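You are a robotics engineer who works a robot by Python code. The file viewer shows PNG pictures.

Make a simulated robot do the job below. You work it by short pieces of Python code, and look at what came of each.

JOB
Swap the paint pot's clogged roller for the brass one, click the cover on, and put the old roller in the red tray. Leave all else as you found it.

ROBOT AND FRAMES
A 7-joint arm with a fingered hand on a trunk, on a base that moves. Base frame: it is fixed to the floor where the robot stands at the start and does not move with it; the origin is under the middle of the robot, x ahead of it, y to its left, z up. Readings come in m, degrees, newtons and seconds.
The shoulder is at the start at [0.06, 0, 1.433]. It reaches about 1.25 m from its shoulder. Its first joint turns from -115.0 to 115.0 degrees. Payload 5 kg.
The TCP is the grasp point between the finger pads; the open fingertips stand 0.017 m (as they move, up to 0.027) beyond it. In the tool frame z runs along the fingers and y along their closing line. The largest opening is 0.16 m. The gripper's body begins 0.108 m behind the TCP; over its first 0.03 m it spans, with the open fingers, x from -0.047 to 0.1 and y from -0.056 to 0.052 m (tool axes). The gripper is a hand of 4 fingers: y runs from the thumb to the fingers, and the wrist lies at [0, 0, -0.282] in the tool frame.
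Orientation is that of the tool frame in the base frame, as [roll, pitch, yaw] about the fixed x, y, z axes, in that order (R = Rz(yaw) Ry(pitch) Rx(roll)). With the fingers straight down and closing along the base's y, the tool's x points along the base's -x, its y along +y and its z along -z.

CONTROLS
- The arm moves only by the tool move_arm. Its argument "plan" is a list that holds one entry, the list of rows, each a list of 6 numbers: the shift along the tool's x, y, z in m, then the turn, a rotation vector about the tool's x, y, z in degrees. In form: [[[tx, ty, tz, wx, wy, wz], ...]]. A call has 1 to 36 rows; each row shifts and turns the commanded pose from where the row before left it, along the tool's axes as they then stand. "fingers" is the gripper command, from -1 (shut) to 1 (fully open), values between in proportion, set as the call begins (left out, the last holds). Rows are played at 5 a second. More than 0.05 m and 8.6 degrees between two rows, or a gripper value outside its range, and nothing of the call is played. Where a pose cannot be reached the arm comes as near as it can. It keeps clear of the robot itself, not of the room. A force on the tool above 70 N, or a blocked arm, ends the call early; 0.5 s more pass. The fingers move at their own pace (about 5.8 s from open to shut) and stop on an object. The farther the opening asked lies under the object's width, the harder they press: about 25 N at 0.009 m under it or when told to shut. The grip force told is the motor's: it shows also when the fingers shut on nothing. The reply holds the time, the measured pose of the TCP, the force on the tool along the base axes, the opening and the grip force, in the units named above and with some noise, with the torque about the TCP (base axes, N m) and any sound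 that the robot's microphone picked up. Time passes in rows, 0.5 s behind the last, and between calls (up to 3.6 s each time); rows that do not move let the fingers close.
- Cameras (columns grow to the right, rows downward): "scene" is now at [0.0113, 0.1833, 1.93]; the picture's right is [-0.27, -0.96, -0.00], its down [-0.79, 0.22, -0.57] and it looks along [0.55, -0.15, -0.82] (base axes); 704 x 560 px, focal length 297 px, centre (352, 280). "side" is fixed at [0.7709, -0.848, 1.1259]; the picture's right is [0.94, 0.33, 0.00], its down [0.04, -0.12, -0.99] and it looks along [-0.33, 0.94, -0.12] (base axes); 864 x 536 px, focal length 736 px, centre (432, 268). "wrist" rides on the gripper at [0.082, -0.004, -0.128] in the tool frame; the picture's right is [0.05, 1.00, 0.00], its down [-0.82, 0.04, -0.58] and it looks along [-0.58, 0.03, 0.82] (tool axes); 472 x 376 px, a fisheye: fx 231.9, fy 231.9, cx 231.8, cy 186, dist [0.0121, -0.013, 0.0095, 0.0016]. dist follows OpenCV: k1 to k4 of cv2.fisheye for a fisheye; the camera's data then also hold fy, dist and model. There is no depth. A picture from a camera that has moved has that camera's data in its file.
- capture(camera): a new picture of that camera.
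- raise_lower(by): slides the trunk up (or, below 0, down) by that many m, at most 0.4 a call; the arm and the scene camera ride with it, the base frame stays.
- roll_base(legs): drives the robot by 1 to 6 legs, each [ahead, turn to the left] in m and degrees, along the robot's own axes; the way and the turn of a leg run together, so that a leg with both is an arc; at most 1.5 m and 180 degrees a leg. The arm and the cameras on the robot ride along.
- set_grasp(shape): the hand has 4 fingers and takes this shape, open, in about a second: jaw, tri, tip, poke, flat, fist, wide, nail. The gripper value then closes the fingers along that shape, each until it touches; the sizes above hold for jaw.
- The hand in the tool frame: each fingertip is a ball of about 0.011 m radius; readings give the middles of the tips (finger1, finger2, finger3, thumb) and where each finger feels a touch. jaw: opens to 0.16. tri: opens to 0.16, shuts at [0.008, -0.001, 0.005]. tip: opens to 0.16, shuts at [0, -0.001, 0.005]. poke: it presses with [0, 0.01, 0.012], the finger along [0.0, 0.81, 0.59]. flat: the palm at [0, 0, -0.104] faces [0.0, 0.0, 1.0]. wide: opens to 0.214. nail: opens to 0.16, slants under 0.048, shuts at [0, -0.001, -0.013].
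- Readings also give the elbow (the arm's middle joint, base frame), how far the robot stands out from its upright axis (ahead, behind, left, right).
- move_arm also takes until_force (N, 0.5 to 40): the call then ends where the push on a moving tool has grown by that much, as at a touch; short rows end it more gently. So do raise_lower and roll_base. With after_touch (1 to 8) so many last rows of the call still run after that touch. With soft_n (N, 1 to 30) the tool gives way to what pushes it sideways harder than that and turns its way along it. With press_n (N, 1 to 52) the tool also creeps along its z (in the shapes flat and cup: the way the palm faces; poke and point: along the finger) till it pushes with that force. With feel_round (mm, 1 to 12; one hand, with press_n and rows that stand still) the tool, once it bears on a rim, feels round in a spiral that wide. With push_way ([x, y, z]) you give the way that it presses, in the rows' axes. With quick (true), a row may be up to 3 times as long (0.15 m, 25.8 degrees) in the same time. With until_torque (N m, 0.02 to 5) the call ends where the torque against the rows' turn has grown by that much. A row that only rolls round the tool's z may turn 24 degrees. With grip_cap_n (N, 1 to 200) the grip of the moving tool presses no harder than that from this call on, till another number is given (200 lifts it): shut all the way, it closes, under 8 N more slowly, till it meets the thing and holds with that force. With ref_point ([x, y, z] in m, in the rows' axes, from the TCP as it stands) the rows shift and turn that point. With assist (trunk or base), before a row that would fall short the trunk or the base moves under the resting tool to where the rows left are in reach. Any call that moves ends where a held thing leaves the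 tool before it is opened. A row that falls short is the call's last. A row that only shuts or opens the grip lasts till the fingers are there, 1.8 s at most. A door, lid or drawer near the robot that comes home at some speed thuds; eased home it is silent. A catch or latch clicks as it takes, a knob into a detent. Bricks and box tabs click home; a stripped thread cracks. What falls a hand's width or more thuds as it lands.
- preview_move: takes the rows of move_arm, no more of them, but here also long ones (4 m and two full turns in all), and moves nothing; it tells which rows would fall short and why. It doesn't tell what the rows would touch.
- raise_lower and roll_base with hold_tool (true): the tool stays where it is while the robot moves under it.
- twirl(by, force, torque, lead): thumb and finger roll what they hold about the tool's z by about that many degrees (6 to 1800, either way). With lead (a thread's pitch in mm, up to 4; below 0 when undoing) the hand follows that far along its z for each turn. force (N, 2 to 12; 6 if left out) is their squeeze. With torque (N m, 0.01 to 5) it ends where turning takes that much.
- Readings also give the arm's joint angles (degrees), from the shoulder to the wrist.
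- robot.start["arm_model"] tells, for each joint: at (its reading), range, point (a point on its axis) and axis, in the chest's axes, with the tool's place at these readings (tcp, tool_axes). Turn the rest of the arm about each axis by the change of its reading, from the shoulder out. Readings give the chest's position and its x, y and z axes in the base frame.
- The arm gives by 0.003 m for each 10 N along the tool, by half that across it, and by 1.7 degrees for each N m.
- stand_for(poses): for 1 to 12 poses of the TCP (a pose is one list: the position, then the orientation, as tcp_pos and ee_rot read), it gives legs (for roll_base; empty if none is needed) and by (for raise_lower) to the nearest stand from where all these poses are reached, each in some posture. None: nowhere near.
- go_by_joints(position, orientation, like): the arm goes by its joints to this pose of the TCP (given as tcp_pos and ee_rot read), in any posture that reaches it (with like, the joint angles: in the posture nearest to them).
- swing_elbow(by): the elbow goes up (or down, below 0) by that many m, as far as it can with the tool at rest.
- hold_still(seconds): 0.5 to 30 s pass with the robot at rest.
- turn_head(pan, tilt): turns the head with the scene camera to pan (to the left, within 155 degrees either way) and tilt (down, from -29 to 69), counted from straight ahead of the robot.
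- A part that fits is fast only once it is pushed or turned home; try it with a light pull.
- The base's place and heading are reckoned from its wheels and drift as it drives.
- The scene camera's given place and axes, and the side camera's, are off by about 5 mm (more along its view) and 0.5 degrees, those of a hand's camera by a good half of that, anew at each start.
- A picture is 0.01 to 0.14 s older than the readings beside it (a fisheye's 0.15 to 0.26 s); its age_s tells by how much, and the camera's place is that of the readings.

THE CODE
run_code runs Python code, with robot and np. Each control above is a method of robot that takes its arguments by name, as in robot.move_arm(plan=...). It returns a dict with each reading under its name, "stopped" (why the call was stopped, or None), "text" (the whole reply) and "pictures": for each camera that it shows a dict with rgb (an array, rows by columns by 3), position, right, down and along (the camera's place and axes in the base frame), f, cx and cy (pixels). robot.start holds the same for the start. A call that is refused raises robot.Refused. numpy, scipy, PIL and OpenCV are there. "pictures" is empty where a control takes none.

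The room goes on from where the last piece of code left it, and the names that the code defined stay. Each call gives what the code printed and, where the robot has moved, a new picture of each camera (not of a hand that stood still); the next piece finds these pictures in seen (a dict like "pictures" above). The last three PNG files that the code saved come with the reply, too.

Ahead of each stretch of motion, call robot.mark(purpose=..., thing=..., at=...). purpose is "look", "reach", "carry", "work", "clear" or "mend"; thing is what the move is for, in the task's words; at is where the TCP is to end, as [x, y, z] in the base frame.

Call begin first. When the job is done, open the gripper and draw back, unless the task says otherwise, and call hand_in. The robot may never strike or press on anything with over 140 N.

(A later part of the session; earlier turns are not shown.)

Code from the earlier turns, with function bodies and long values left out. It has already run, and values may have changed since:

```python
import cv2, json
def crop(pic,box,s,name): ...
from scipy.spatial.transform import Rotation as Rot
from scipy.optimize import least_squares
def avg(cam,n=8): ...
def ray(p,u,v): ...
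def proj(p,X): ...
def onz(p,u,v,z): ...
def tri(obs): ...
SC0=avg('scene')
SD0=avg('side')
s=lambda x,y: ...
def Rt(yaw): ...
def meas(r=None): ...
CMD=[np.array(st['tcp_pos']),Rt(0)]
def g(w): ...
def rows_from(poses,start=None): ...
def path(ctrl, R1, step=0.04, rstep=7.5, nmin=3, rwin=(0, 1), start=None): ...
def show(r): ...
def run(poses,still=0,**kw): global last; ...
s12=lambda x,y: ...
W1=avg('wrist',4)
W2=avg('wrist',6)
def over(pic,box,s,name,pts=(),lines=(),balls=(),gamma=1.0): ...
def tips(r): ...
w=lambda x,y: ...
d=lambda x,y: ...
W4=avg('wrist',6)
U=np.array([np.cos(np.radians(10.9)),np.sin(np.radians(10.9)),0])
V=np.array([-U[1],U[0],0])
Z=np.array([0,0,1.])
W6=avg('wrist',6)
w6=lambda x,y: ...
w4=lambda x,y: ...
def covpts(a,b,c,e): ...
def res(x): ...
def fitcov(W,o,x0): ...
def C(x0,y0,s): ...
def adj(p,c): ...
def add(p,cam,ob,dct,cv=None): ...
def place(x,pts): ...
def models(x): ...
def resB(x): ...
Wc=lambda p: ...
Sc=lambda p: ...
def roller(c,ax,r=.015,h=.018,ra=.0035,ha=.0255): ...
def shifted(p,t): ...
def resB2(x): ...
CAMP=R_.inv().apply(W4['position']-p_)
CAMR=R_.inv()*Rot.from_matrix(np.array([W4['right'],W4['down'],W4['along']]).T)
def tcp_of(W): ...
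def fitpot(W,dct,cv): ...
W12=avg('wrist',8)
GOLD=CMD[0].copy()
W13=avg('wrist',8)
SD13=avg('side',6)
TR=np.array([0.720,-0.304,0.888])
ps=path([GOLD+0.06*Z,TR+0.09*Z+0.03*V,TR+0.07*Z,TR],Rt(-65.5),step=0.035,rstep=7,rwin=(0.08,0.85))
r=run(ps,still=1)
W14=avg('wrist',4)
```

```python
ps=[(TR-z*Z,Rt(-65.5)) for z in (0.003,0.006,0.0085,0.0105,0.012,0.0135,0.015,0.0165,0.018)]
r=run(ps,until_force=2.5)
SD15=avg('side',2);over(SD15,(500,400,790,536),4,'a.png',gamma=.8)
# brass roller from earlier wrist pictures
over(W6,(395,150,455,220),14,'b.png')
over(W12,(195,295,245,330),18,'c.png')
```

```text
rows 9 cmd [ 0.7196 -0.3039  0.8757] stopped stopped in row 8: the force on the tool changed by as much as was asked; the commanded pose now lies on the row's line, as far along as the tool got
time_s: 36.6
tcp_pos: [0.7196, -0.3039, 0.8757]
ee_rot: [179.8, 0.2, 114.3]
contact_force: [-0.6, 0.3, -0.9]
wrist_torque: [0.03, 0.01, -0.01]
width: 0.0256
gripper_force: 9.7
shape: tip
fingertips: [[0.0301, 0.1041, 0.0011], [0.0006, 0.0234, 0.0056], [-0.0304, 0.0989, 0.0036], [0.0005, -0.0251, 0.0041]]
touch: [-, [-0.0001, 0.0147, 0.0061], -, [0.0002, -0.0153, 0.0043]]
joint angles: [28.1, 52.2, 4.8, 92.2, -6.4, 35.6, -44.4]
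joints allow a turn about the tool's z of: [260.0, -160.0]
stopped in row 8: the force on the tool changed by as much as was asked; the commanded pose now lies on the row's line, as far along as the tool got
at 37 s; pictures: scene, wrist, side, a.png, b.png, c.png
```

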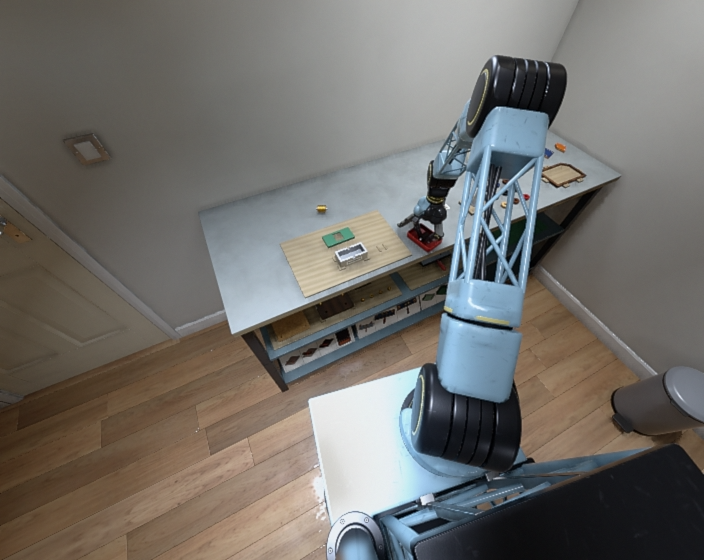

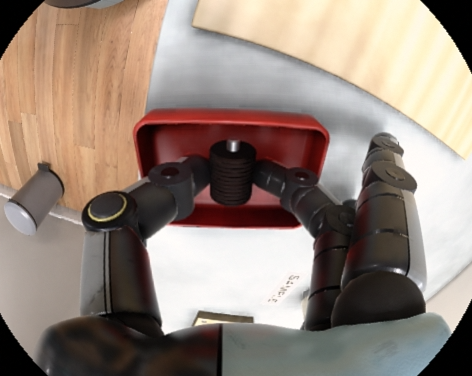

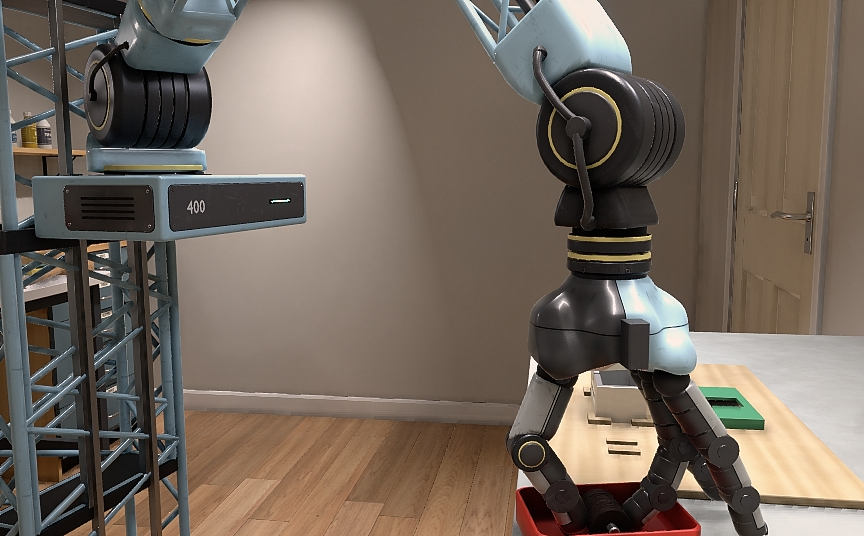

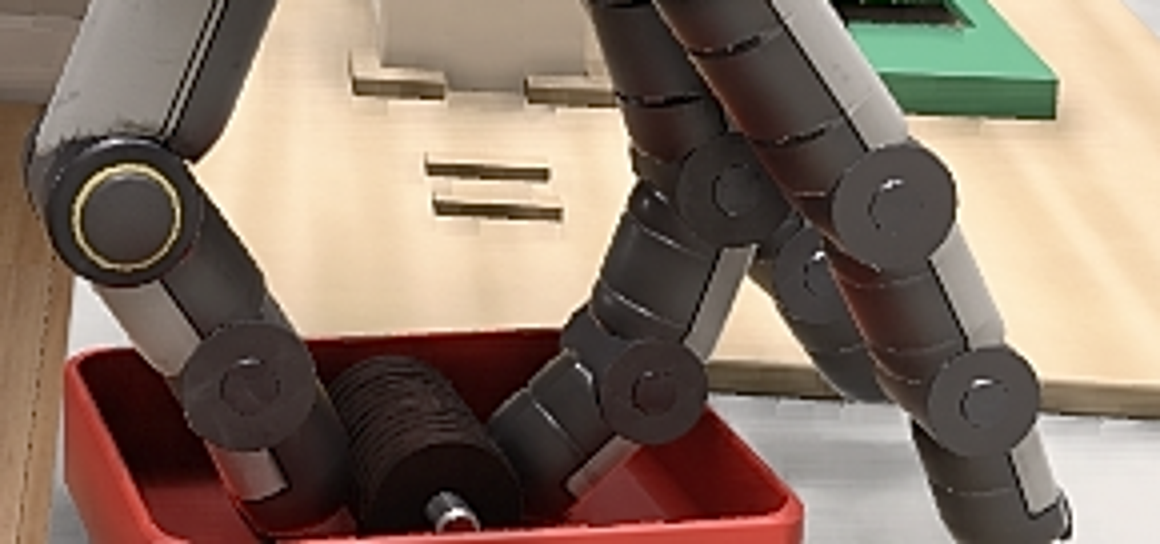

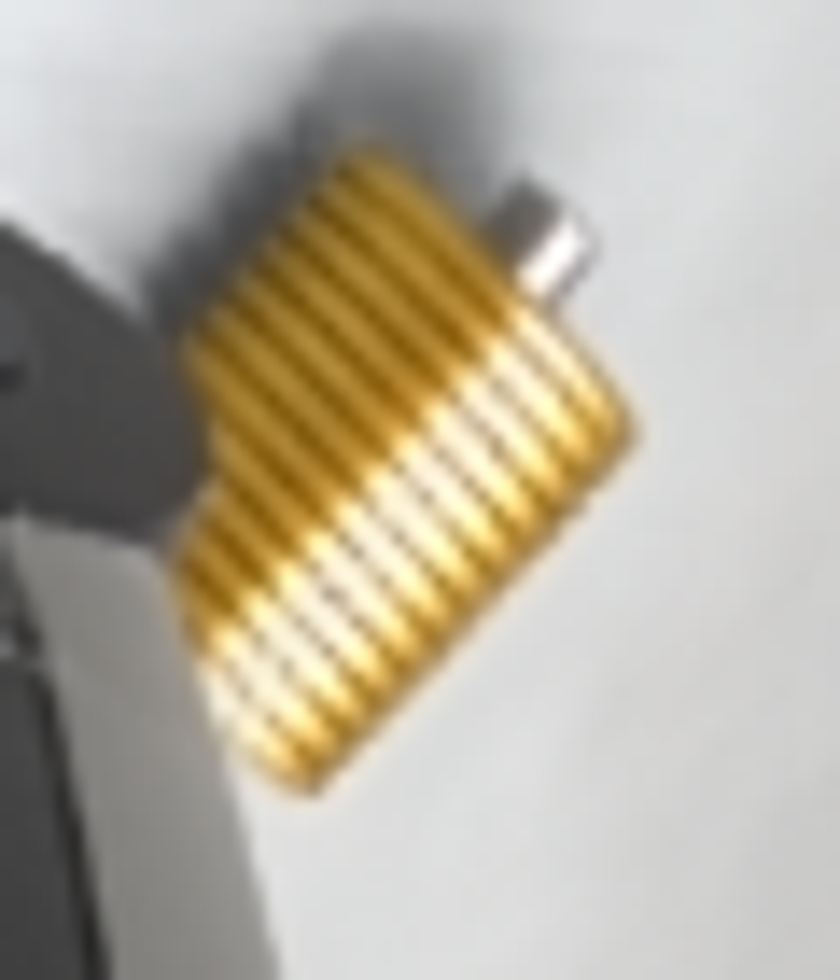

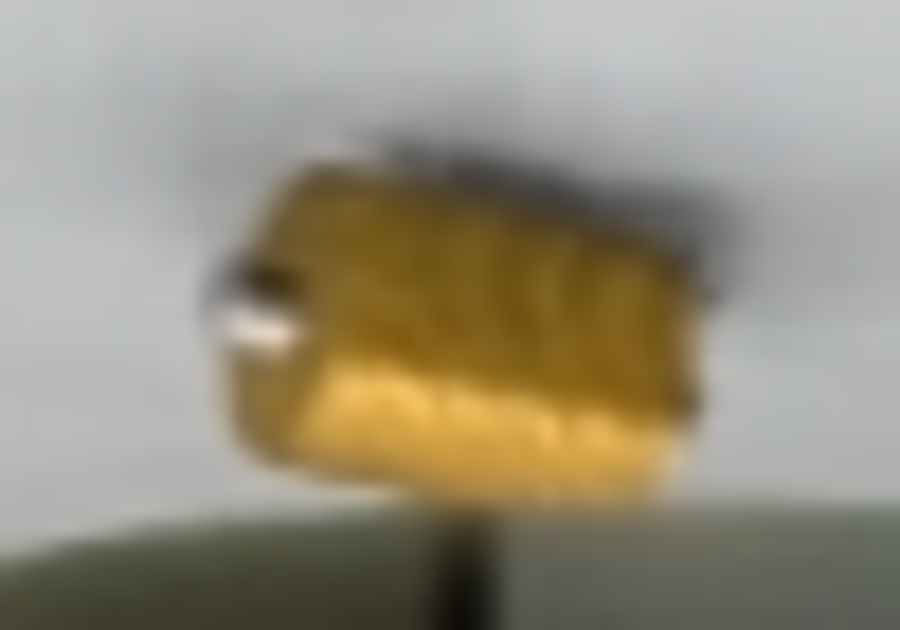

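```python
cb=C(415,130,14)
a=onz(Wc(W2),*cb(540,218),0.868);b=onz(Wc(W2),*cb(265,572),0.868);BR=(a+b)/2;ya=np.degrees(np.arctan2(*(a-b)[[1,0]]));print(a,b,BR,ya,np.linalg.norm(a-b))
print(onz(Wc(W6),*C(395,150,14)(563,210),0.868))
assert np.linalg.norm(BR[:2]-[0.987,0.05])<0.015 and abs(ya-75)<6
p0=CMD[0].copy()
robot.mark(purpose='clear',thing="clogged roller",at=list(p0+0.045*Z))
ps=[(p0+z*Z,Rt(-65.5)) for z in (0,0,0,0.001,0.005,0.014,0.028,0.045)]
r=run(ps,fingers=g(0.039))
H=np.r_[BR[:2],0.912]
robot.mark(purpose='reach',thing="brass roller",at=list(H))
ps=path([p0+[0.02,0.06,0.10],H+[-0.03,-0.06,0.06],H],Rt(ya-180),step=0.045,rstep=7,rwin=(0.25,0.95))
print(np.array([np.r_[p,p+R.apply([-.03,.13,0])] for p,R in ps]))
print('holder',onz(SC0,*s(862,255),0.853))
```

```text
[0.993  0.0754 0.868 ] [0.9813 0.0284 0.868 ] [0.9872 0.0519 0.868 ] 76.0654344832275 0.04848514507770642
[0.9948 0.0744 0.868 ]
rows 8 cmd [ 0.7196 -0.3039  0.9207] stopped None
time_s: 39.5
tcp_pos: [0.7208, -0.304, 0.9205]
ee_rot: [-179.9, -0.2, 114.5]
contact_force: [0.1, 0.3, -0.3]
wrist_torque: [0.04, 0.01, 0.0]
width: 0.04
gripper_force: 0.1
shape: tip
fingertips: [[0.0297, 0.1188, -0.0104], [0.0004, 0.0304, 0.0062], [-0.0297, 0.1214, -0.0117], [0.0, -0.0324, 0.0043]]
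joint angles: [28.4, 48.6, 5.2, 92.3, -6.2, 39.5, -44.6]
joints allow a turn about the tool's z of: [260.0, -160.0]
[[ 0.7214 -0.2993  0.9246  0.8521 -0.2727  0.9246]
 [ 0.7289 -0.2847  0.9336  0.8597 -0.2581  0.9336]
 [ 0.745  -0.2598  0.9437  0.8758 -0.2332  0.9437]
 [ 0.7695 -0.2263  0.952   0.9002 -0.1997  0.952 ]
 [ 0.7963 -0.1919  0.9569  0.9283 -0.1728  0.9569]
 [ 0.8237 -0.1578  0.9593  0.9569 -0.1508  0.9593]
 [ 0.8515 -0.1238  0.9594  0.9848 -0.1289  0.9594]
 [ 0.8793 -0.0899  0.9576  1.0116 -0.1072  0.9576]
 [ 0.907  -0.0561  0.9535  1.0371 -0.0854  0.9535]
 [ 0.9341 -0.0223  0.9468  1.0611 -0.0633  0.9468]
 [ 0.9593  0.0102  0.9368  1.0822 -0.0418  0.9368]
 [ 0.9763  0.0339  0.9255  1.0955 -0.026   0.9255]
 [ 0.9849  0.0476  0.9159  1.1038 -0.0128  0.9159]
 [ 0.9872  0.0519  0.912   1.1061 -0.0085  0.912 ]]
holder [ 0.9174 -0.4334  0.853 ]
at 39 s; pictures: scene, wrist, side
```

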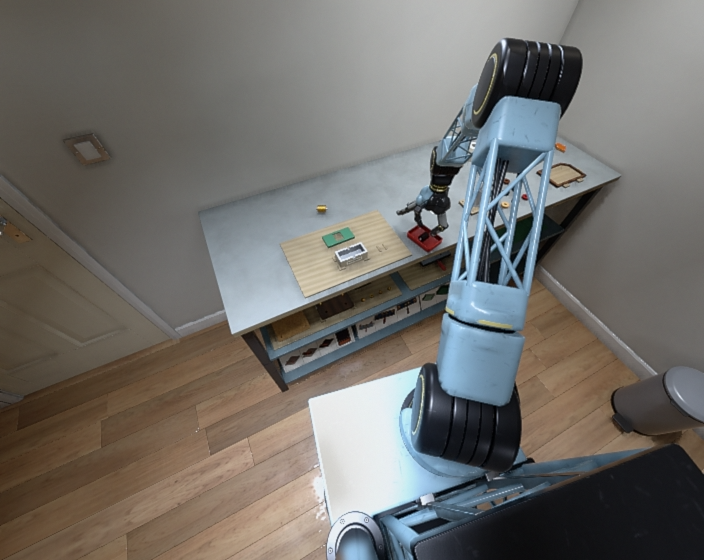

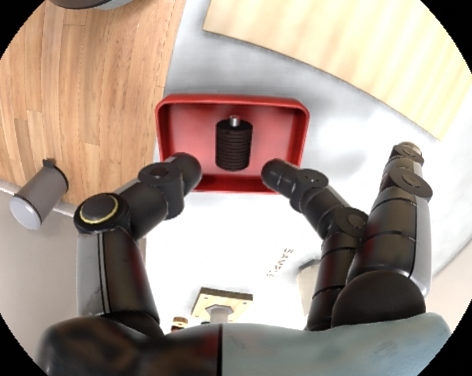

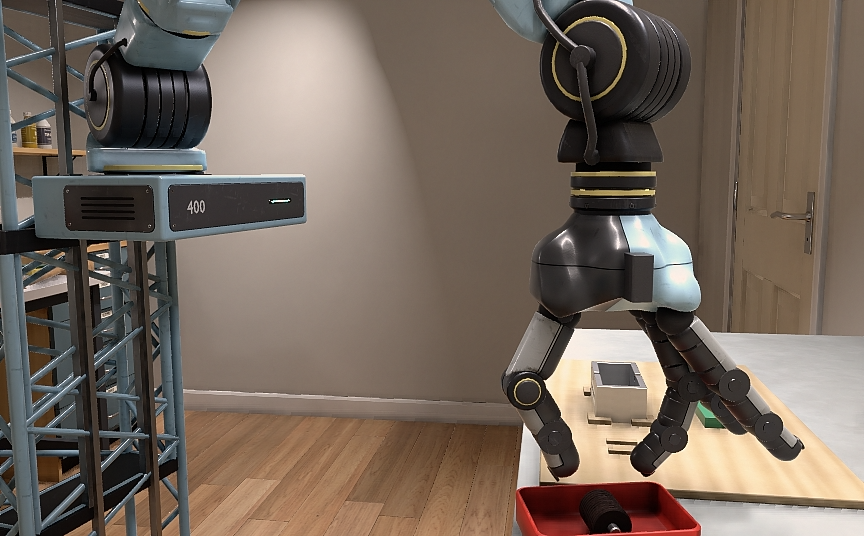

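```python
a=onz(SC0,218,243,0.853);b=onz(SC0,512,149,0.853);n=np.cross(b-a,Z);n/=np.linalg.norm(n)
gap=min(abs((p+R.apply([x,.135,0])-a)@n) for p,R in ps for x in(-.05,.05));print(a,b,gap)
print(robot.preview_move(plan=[rows_from(ps+[(BR+0.005*Z,ps[-1][1])])])['text'])
assert gap>0.025
r=run(ps,still=2,fingers=g(0.045))
W16=avg('wrist',8);R16=r
print(tcp_of(W16)[0])
AX=np.array([np.cos(np.radians(ya)),np.sin(np.radians(ya)),0])
over(Wc(W16),(176,95,296,205),9,'a.png',gamma=1,lines=roller(BR,AX,ra=.004))
```

```text
[1.1135 0.5513 0.853 ] [ 1.4385 -1.2658  0.853 ] 0.06860665157048018
every row is in reach
fingertips at the last pose, as now bent (base frame): [[1.11, 0.053, 0.882], [1.017, 0.045, 0.866], [1.099, -0.006, 0.884], [0.957, 0.06, 0.868]]
rows 16 cmd [0.9872 0.0519 0.912 ] stopped None
time_s: 42.8
tcp_pos: [0.989, 0.0523, 0.9105]
ee_rot: [-179.8, 0.1, 76.1]
contact_force: [-0.1, 0.0, 0.5]
mean force: [-0.35, -0.15, -0.04]
wrist_torque: [0.01, -0.02, 0.01]
width: 0.0431
gripper_force: 0.1
shape: tip
fingertips: [[0.0297, 0.1188, -0.0104], [-0.0004, 0.0332, 0.0067], [-0.0297, 0.1214, -0.0117], [-0.0002, -0.0348, 0.0037]]
joint angles: [-4.4, 73.1, -3.7, 40.3, 3.9, 66.8, 15.7]
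joints allow a turn about the tool's z of: [170.0, -200.0]
[0.9865 0.0525 0.9113]
at 43 s; pictures: scene, wrist, side, a.png
```

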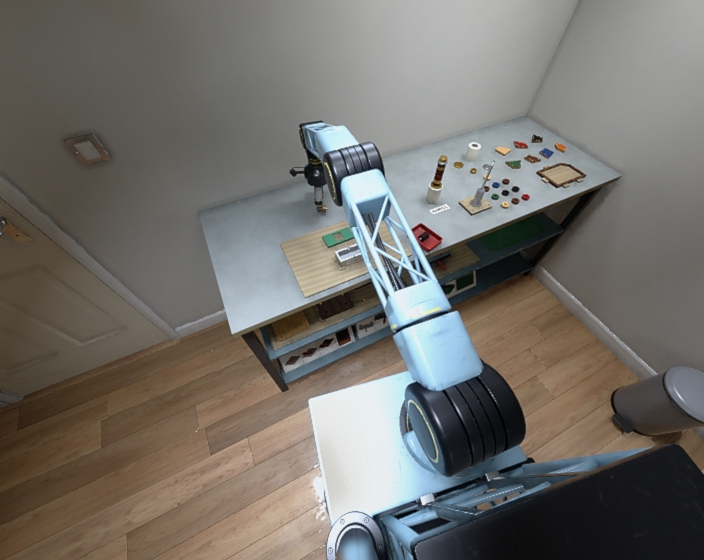

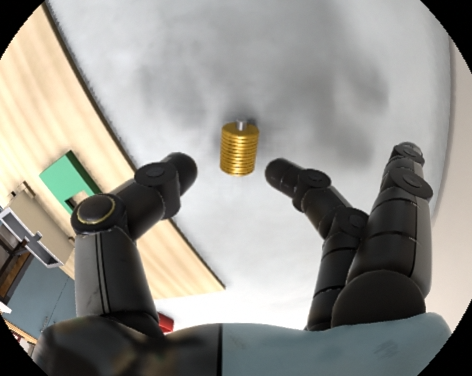

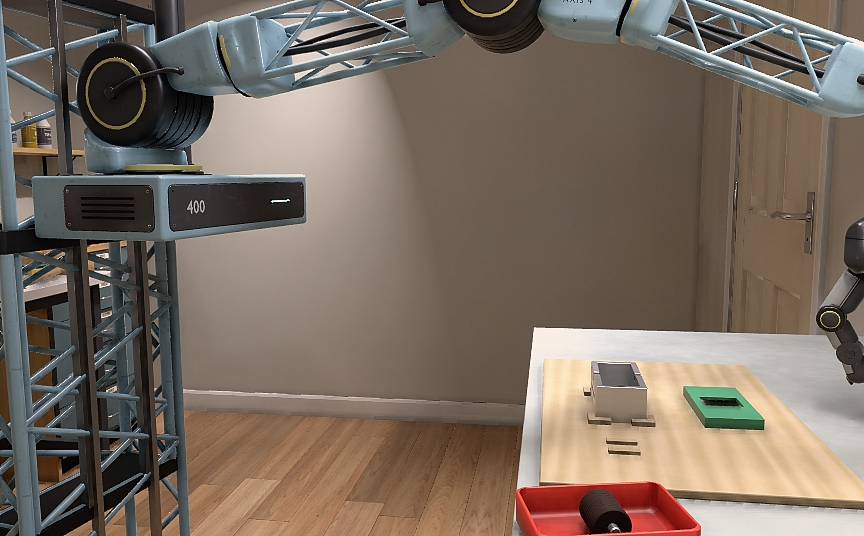

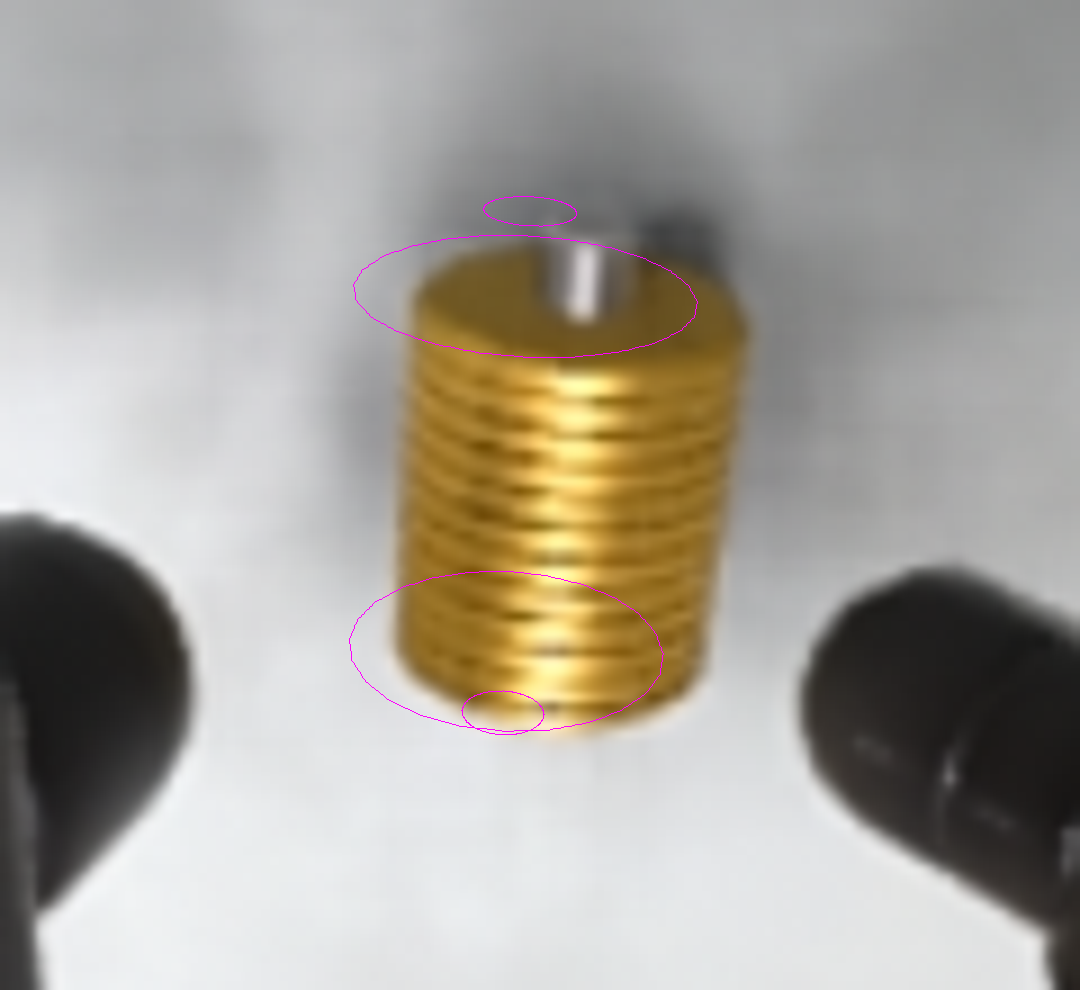

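```python
from scipy.spatial import ConvexHull
A_=CAMR.as_matrix()
WT=Wc(dict(W4,position=CAMP,right=A_[:,0],down=A_[:,1],along=A_[:,2]))   # wrist camera in the tool frame
def rol_t(x,r=.015,h=.018,axle=False):
    Rr=Rot.from_euler('zy',[x[3],x[4]],degrees=True);t=np.linspace(0,2*np.pi,73)
    return [x[:3]+Rr.apply(np.c_[0*t+s*hh,rr*np.cos(t),rr*np.sin(t)]) for s in(-1,1) for rr,hh in ([(r,h),(.004,.025)] if axle else [(r,h)])]
def brass_contour(W,box=(190,100,290,230),th=None):
    a=W['f32'][box[1]:box[3],box[0]:box[2]];a=cv2.resize(a,None,fx=6,fy=6,interpolation=cv2.INTER_CUBIC)
    m=((a[...,0]-a[...,2])/(a[...,0]+10)>(th or .36)).astype(np.uint8)
    c=max(cv2.findContours(m,cv2.RETR_EXTERNAL,cv2.CHAIN_APPROX_NONE)[0],key=cv2.contourArea)[:,0,:]
    return ((c+.5)/6-.5+box[:2])[::5]
def fitrol(pts,x0,free,r=.015,h=.018):
    x0=np.array(x0,float)
    def res(y):
        x=x0.copy();x[free]=y
        E=ConvexHull(proj(WT,np.vstack(rol_t(x,r,h)))).equations
        return (pts@E[:,:2].T+E[:,2]).max(1)
    f=least_squares(res,x0[free],loss='cauchy',f_scale=.5,x_scale=np.array([.001,.001,.001,1,1])[free],diff_step=None)
    x=x0.copy();x[free]=f.x;print(x,np.median(np.abs(f.fun)));return x
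pts=brass_contour(W16)
x=fitrol(pts,[0,.004,.044,0,0],[0,1,2,3])
x2=fitrol(pts,[0,.004,.0435,0,0],[0,1,3])
x3=fitrol(pts,[0,.004,.0435,0,0],[0,1,2,3,4])
over(dict(WT,rgb=W16['rgb']),(176,95,296,205),9,'a.png',lines=rol_t(x,axle=True))
over(dict(WT,rgb=W13['rgb']),(176,110,296,220),9,'b.png',gamma=.7,lines=rol_t(np.array([0,-.0002,.0052,0,0]),axle=True))
```

```text
[-0.0047  0.0059  0.0515  1.6212  0.    ] 0.16786281942424353
[0.0005 0.0052 0.0435 2.1035 0.    ] 1.0215276525653465
[-0.0047  0.0059  0.0515  1.6211 -0.0782] 0.169267944375747
at 43 s; pictures: a.png, b.png
```

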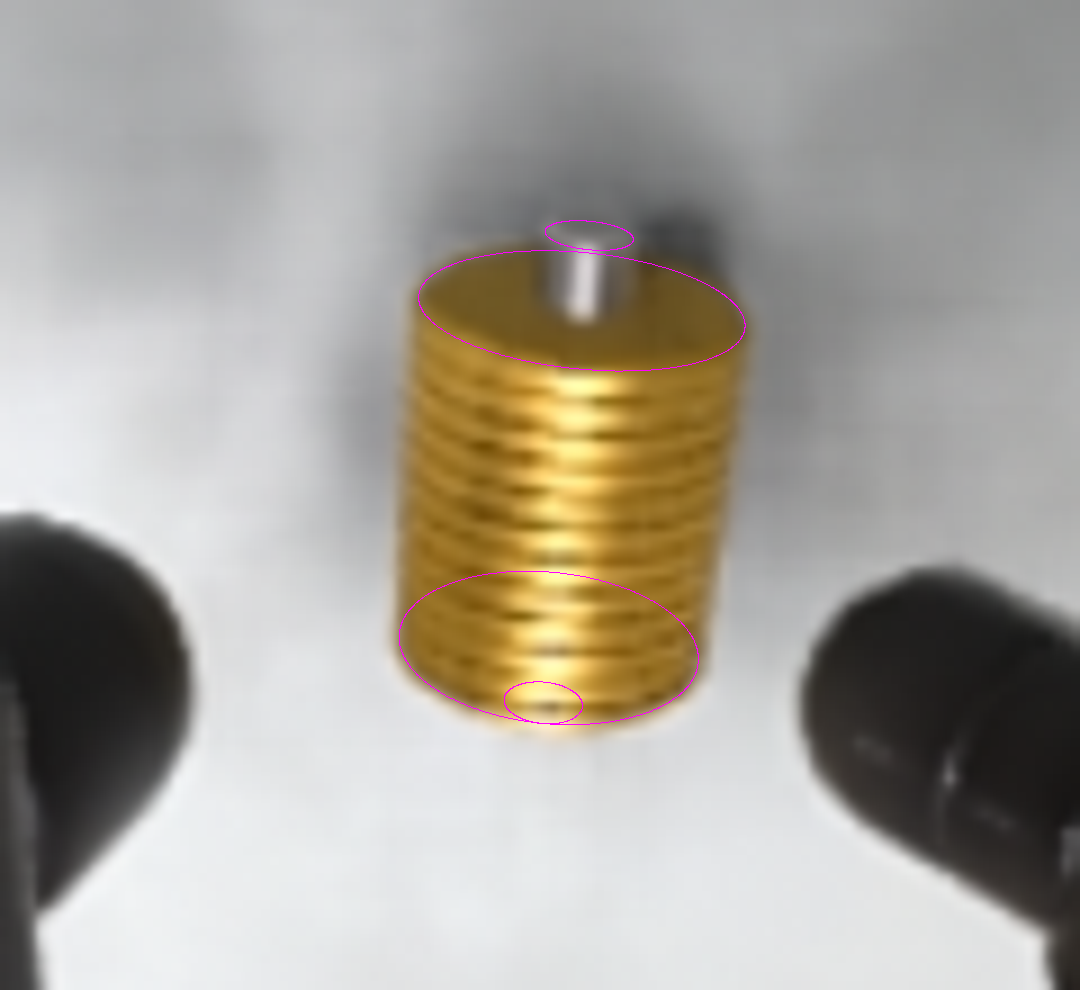

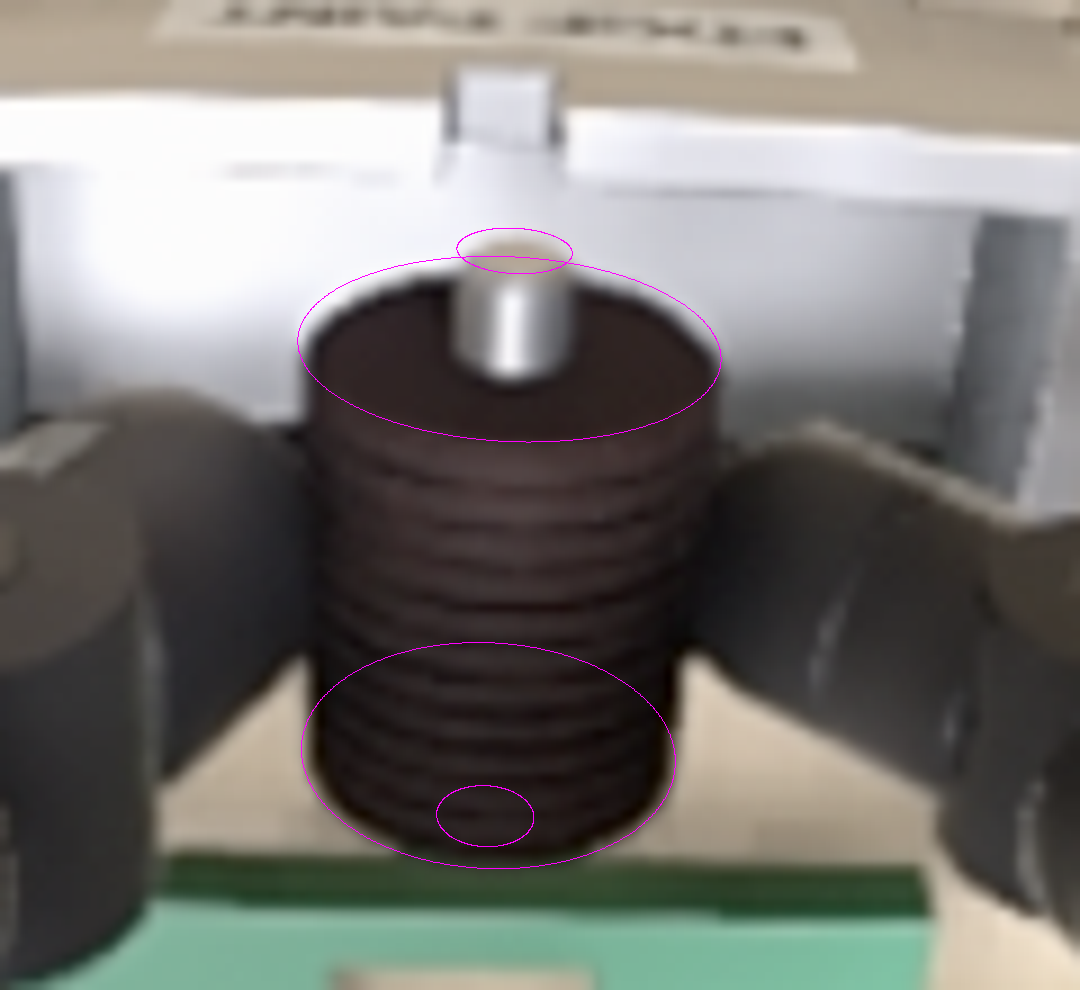

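```python
GB=CMD[0]+CMD[1].apply([-0.0007,0.0058,0]);GB[2]=0.8727;YB=ya-180-1.7
robot.mark(purpose='reach',thing="brass roller",at=list(GB))
ps=path([GB+0.032*Z,GB+0.015*Z,GB],Rt(YB),step=0.009,rwin=(0,.6))
r=run(ps,still=2,fingers=g(0.039))
W17=avg('wrist',8);R17=r
print(tcp_of(W17)[0])
pts=brass_contour(W17)
x=fitrol(pts,[0,.0,.005,0,0],[0,1,2,3],r=.0145,h=.0174)
fitrol(brass_contour(W16),[0,.004,.044,0,0],[0,1,2,3],r=.0145,h=.0174)
over(dict(WT,rgb=W17['rgb']),(176,110,296,220),9,'a.png',gamma=.8,lines=rol_t(np.array([0,-.0002,.0052,0,0]),axle=True))
```

```text
rows 8 cmd [0.9926 0.0498 0.8727] stopped None
time_s: 44.4
tcp_pos: [0.9934, 0.0493, 0.8719]
ee_rot: [180.0, 0.1, 74.5]
contact_force: [0.0, 0.2, 0.1]
mean force: [-0.16, 0.23, -0.21]
wrist_torque: [0.0, 0.02, -0.02]
width: 0.0395
gripper_force: 0.1
shape: tip
fingertips: [[0.0297, 0.124, -0.0154], [0.0007, 0.0299, 0.0057], [-0.0296, 0.1243, -0.0151], [-0.0001, -0.0321, 0.0039]]
joint angles: [-4.3, 77.1, -3.9, 37.1, 4.1, 65.9, 17.2]
joints allow a turn about the tool's z of: [160.0, -200.0]
[0.9921 0.05   0.8711]
[-0.      0.0001  0.0046  0.4233  0.    ] 0.229700474971537
[-0.0018  0.0057  0.0455  1.6212  0.    ] 0.16786280974621093
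at 44 s; pictures: scene, wrist, side, a.png
```

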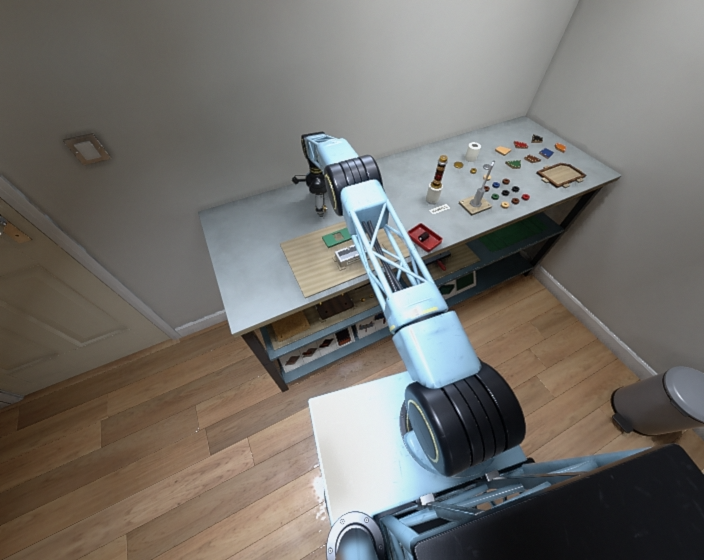

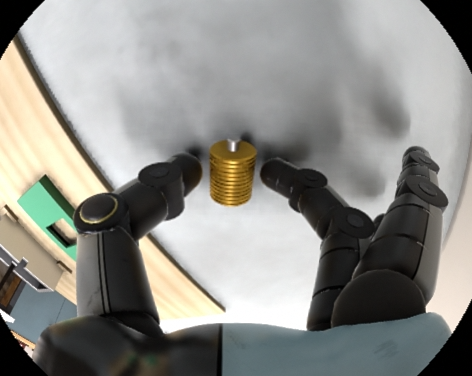

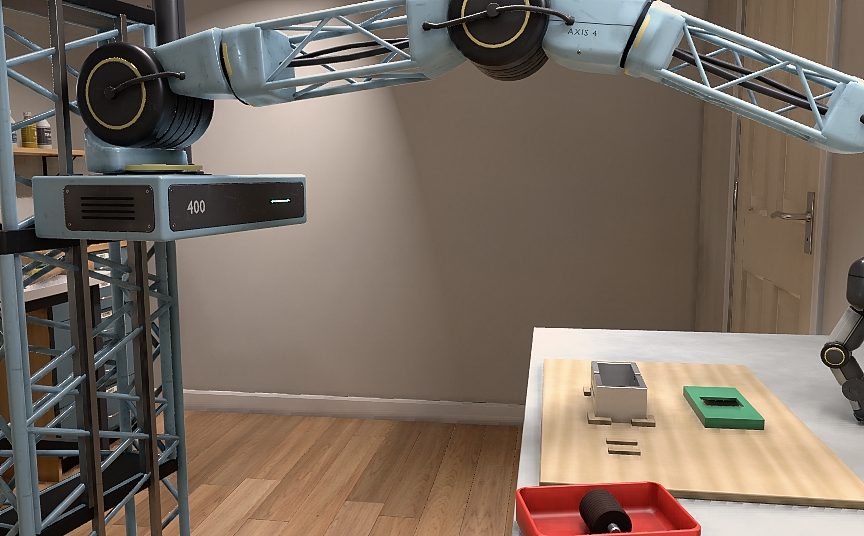

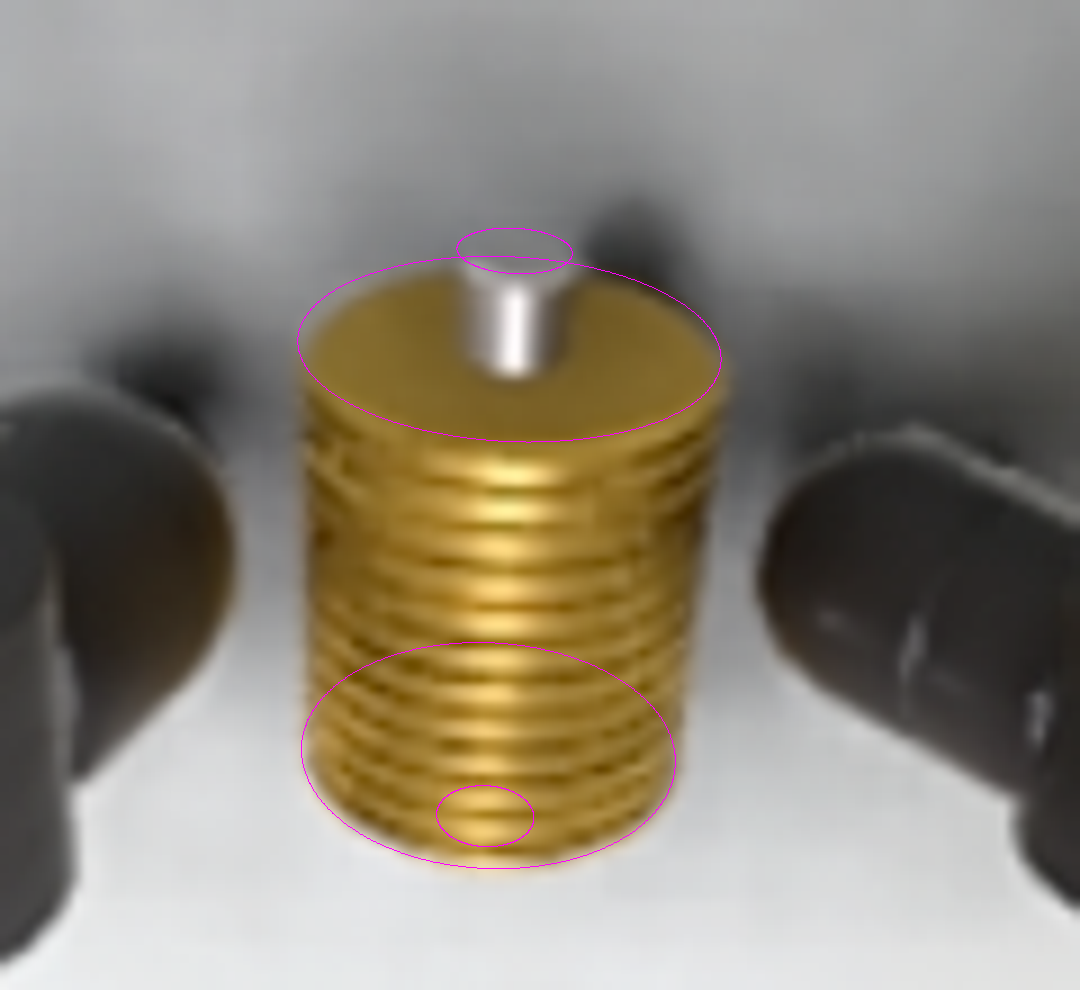

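```python
r=run([],still=3,fingers=g(0.018),grip_cap_n=10)
W18=avg('wrist',6);R18=r
x=fitrol(brass_contour(W18),[0,.0,.005,0,0],[0,1,2,3],r=.0145,h=.0174)
over(dict(WT,rgb=W18['rgb']),(176,110,296,220),9,'a.png',gamma=.8,lines=rol_t(np.array([0,-.0002,.0052,0,0]),axle=True))
```

```text
rows 3 cmd [0.9926 0.0498 0.8727] stopped None
time_s: 45.9
tcp_pos: [0.9934, 0.0493, 0.8717]
ee_rot: [180.0, 0.1, 74.5]
contact_force: [-1.1, -0.8, 1.1]
mean force: [-0.24, 0.13, -0.15]
wrist_torque: [0.04, 0.02, 0.0]
width: 0.0276
gripper_force: 10.3
shape: tip
fingertips: [[0.0306, 0.1033, -0.0005], [0.0013, 0.0219, 0.0062], [-0.0302, 0.1033, 0.0009], [0.0002, -0.0259, 0.003]]
touch: [-, [0.0003, 0.0141, 0.0048], -, [0.001, -0.0147, 0.0044]]
joint angles: [-4.3, 77.1, -3.9, 37.1, 4.1, 65.9, 17.2]
joints allow a turn about the tool's z of: [160.0, -200.0]
[0.0004 0.0002 0.0041 3.7327 0.    ] 0.5297989509998615
at 46 s; pictures: scene, wrist, side, a.png
```

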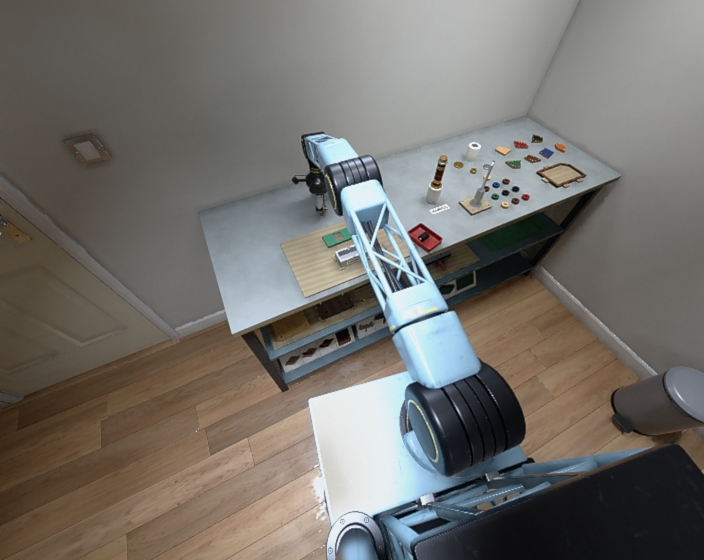

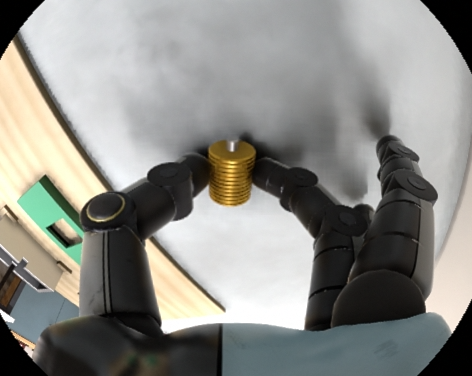

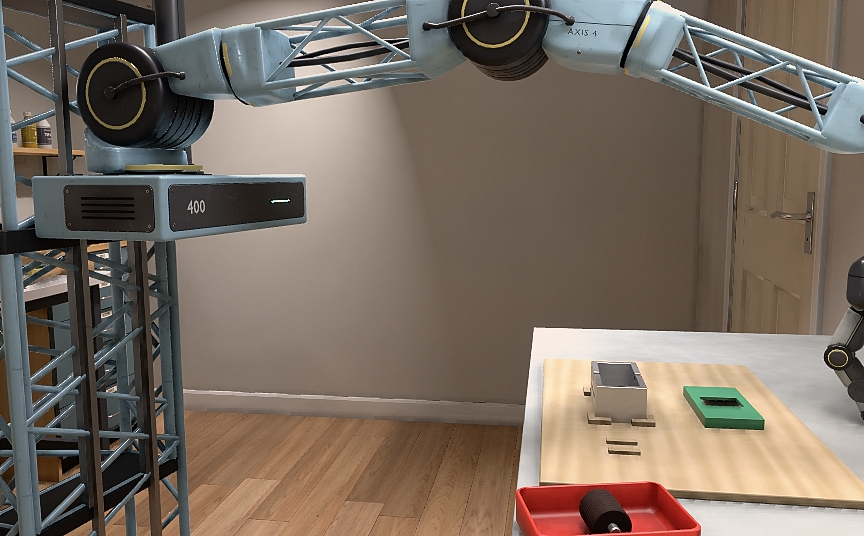

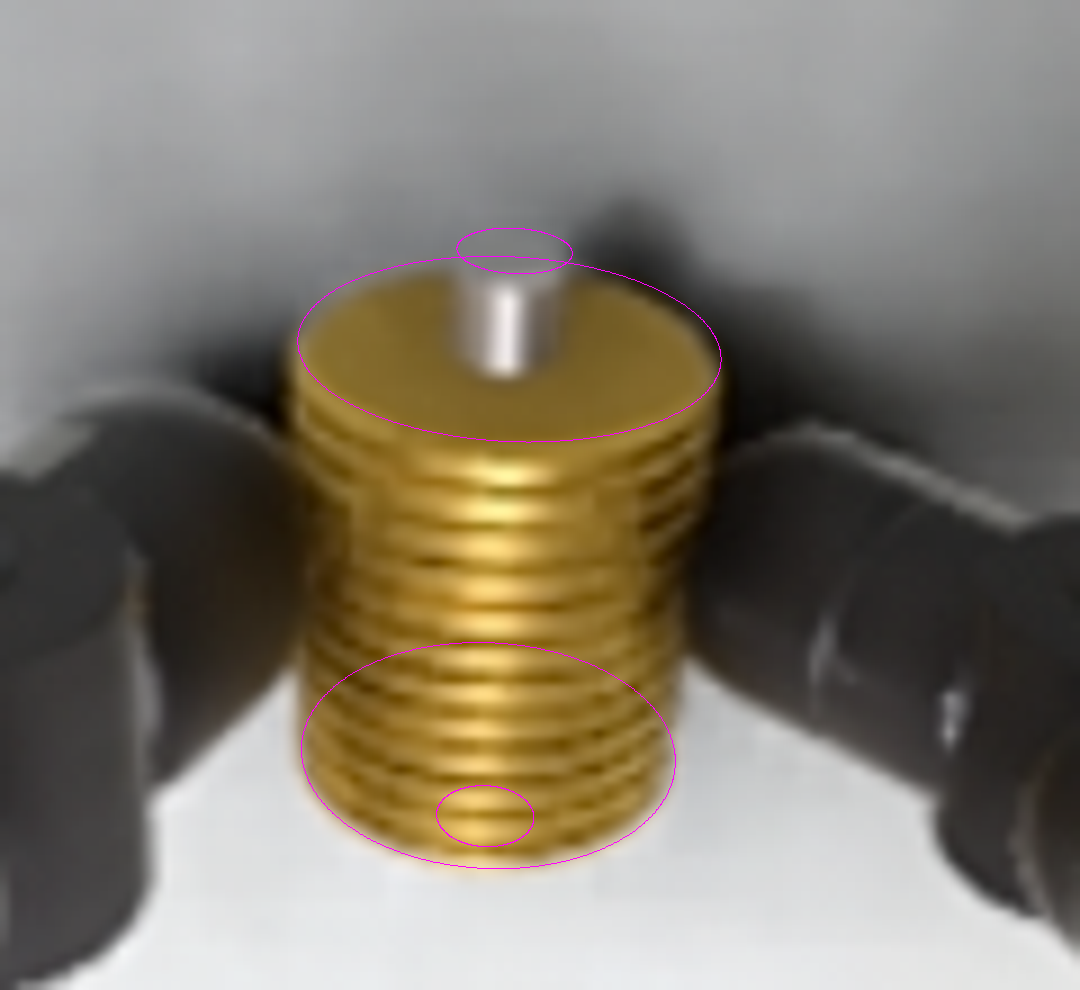

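```python
robot.mark(purpose='carry',thing="brass roller",at=list(GOLD))
pre=[(GB+z*Z,Rt(YB)) for z in (0.002,0.006,0.013)]
T_=GOLD+0.033*Z
ps=pre+path([GB+0.085*Z,T_+0.04*U+0.035*Z,T_+0.025*Z,T_],Rt(10.9),step=0.03,rstep=7.5,rwin=(0.1,0.95),start=pre[-1])
print(robot.preview_move(plan=[rows_from(ps)])['text'])
r=run(ps,still=2)
W19=avg('wrist',8);SD19=avg('side',6);R19=r
print(tcp_of(W19)[0])
over(Wc(W19),(146,80,326,220),6,'a.png',gamma=.9)
over(Sc(SD19),(570,300,670,430),8,'b.png',gamma=.7)
over(dict(WT,rgb=W19['rgb']),(176,110,296,220),9,'c.png',gamma=.8,lines=rol_t(np.array([0,-.0002,.0052,0,0]),axle=True))
```

```text
every row is in reach
fingertips at the last pose, as now bent (base frame): [[0.65, 0.096, 0.933], [0.695, 0.022, 0.927], [0.709, 0.107, 0.933], [0.704, -0.024, 0.93]]
rows 30 cmd [0.6988 0.     0.9335] stopped None
time_s: 52.2
tcp_pos: [0.6991, -0.0008, 0.9315]
ee_rot: [-179.9, 0.1, -169.2]
contact_force: [0.1, 1.0, -2.5]
mean force: [-0.2, 0.23, -2.04]
wrist_torque: [0.0, -0.01, -0.01]
width: 0.0267
gripper_force: 10.3
shape: tip
fingertips: [[0.0297, 0.097, 0.004], [-0.0005, 0.023, 0.0066], [-0.029, 0.0961, 0.0039], [0.0002, -0.0259, 0.003]]
touch: [-, [-0.0005, 0.0149, 0.005], -, [-0.0006, -0.0147, 0.0038]]
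joint angles: [15.9, 42.7, 20.7, 107.4, -25.3, 34.4, -79.9]
joints allow a turn about the tool's z of: [320.0, -120.0]
[0.7    0.0006 0.933 ]
at 52 s; pictures: scene, wrist, side, a.png, b.png, c.png
```

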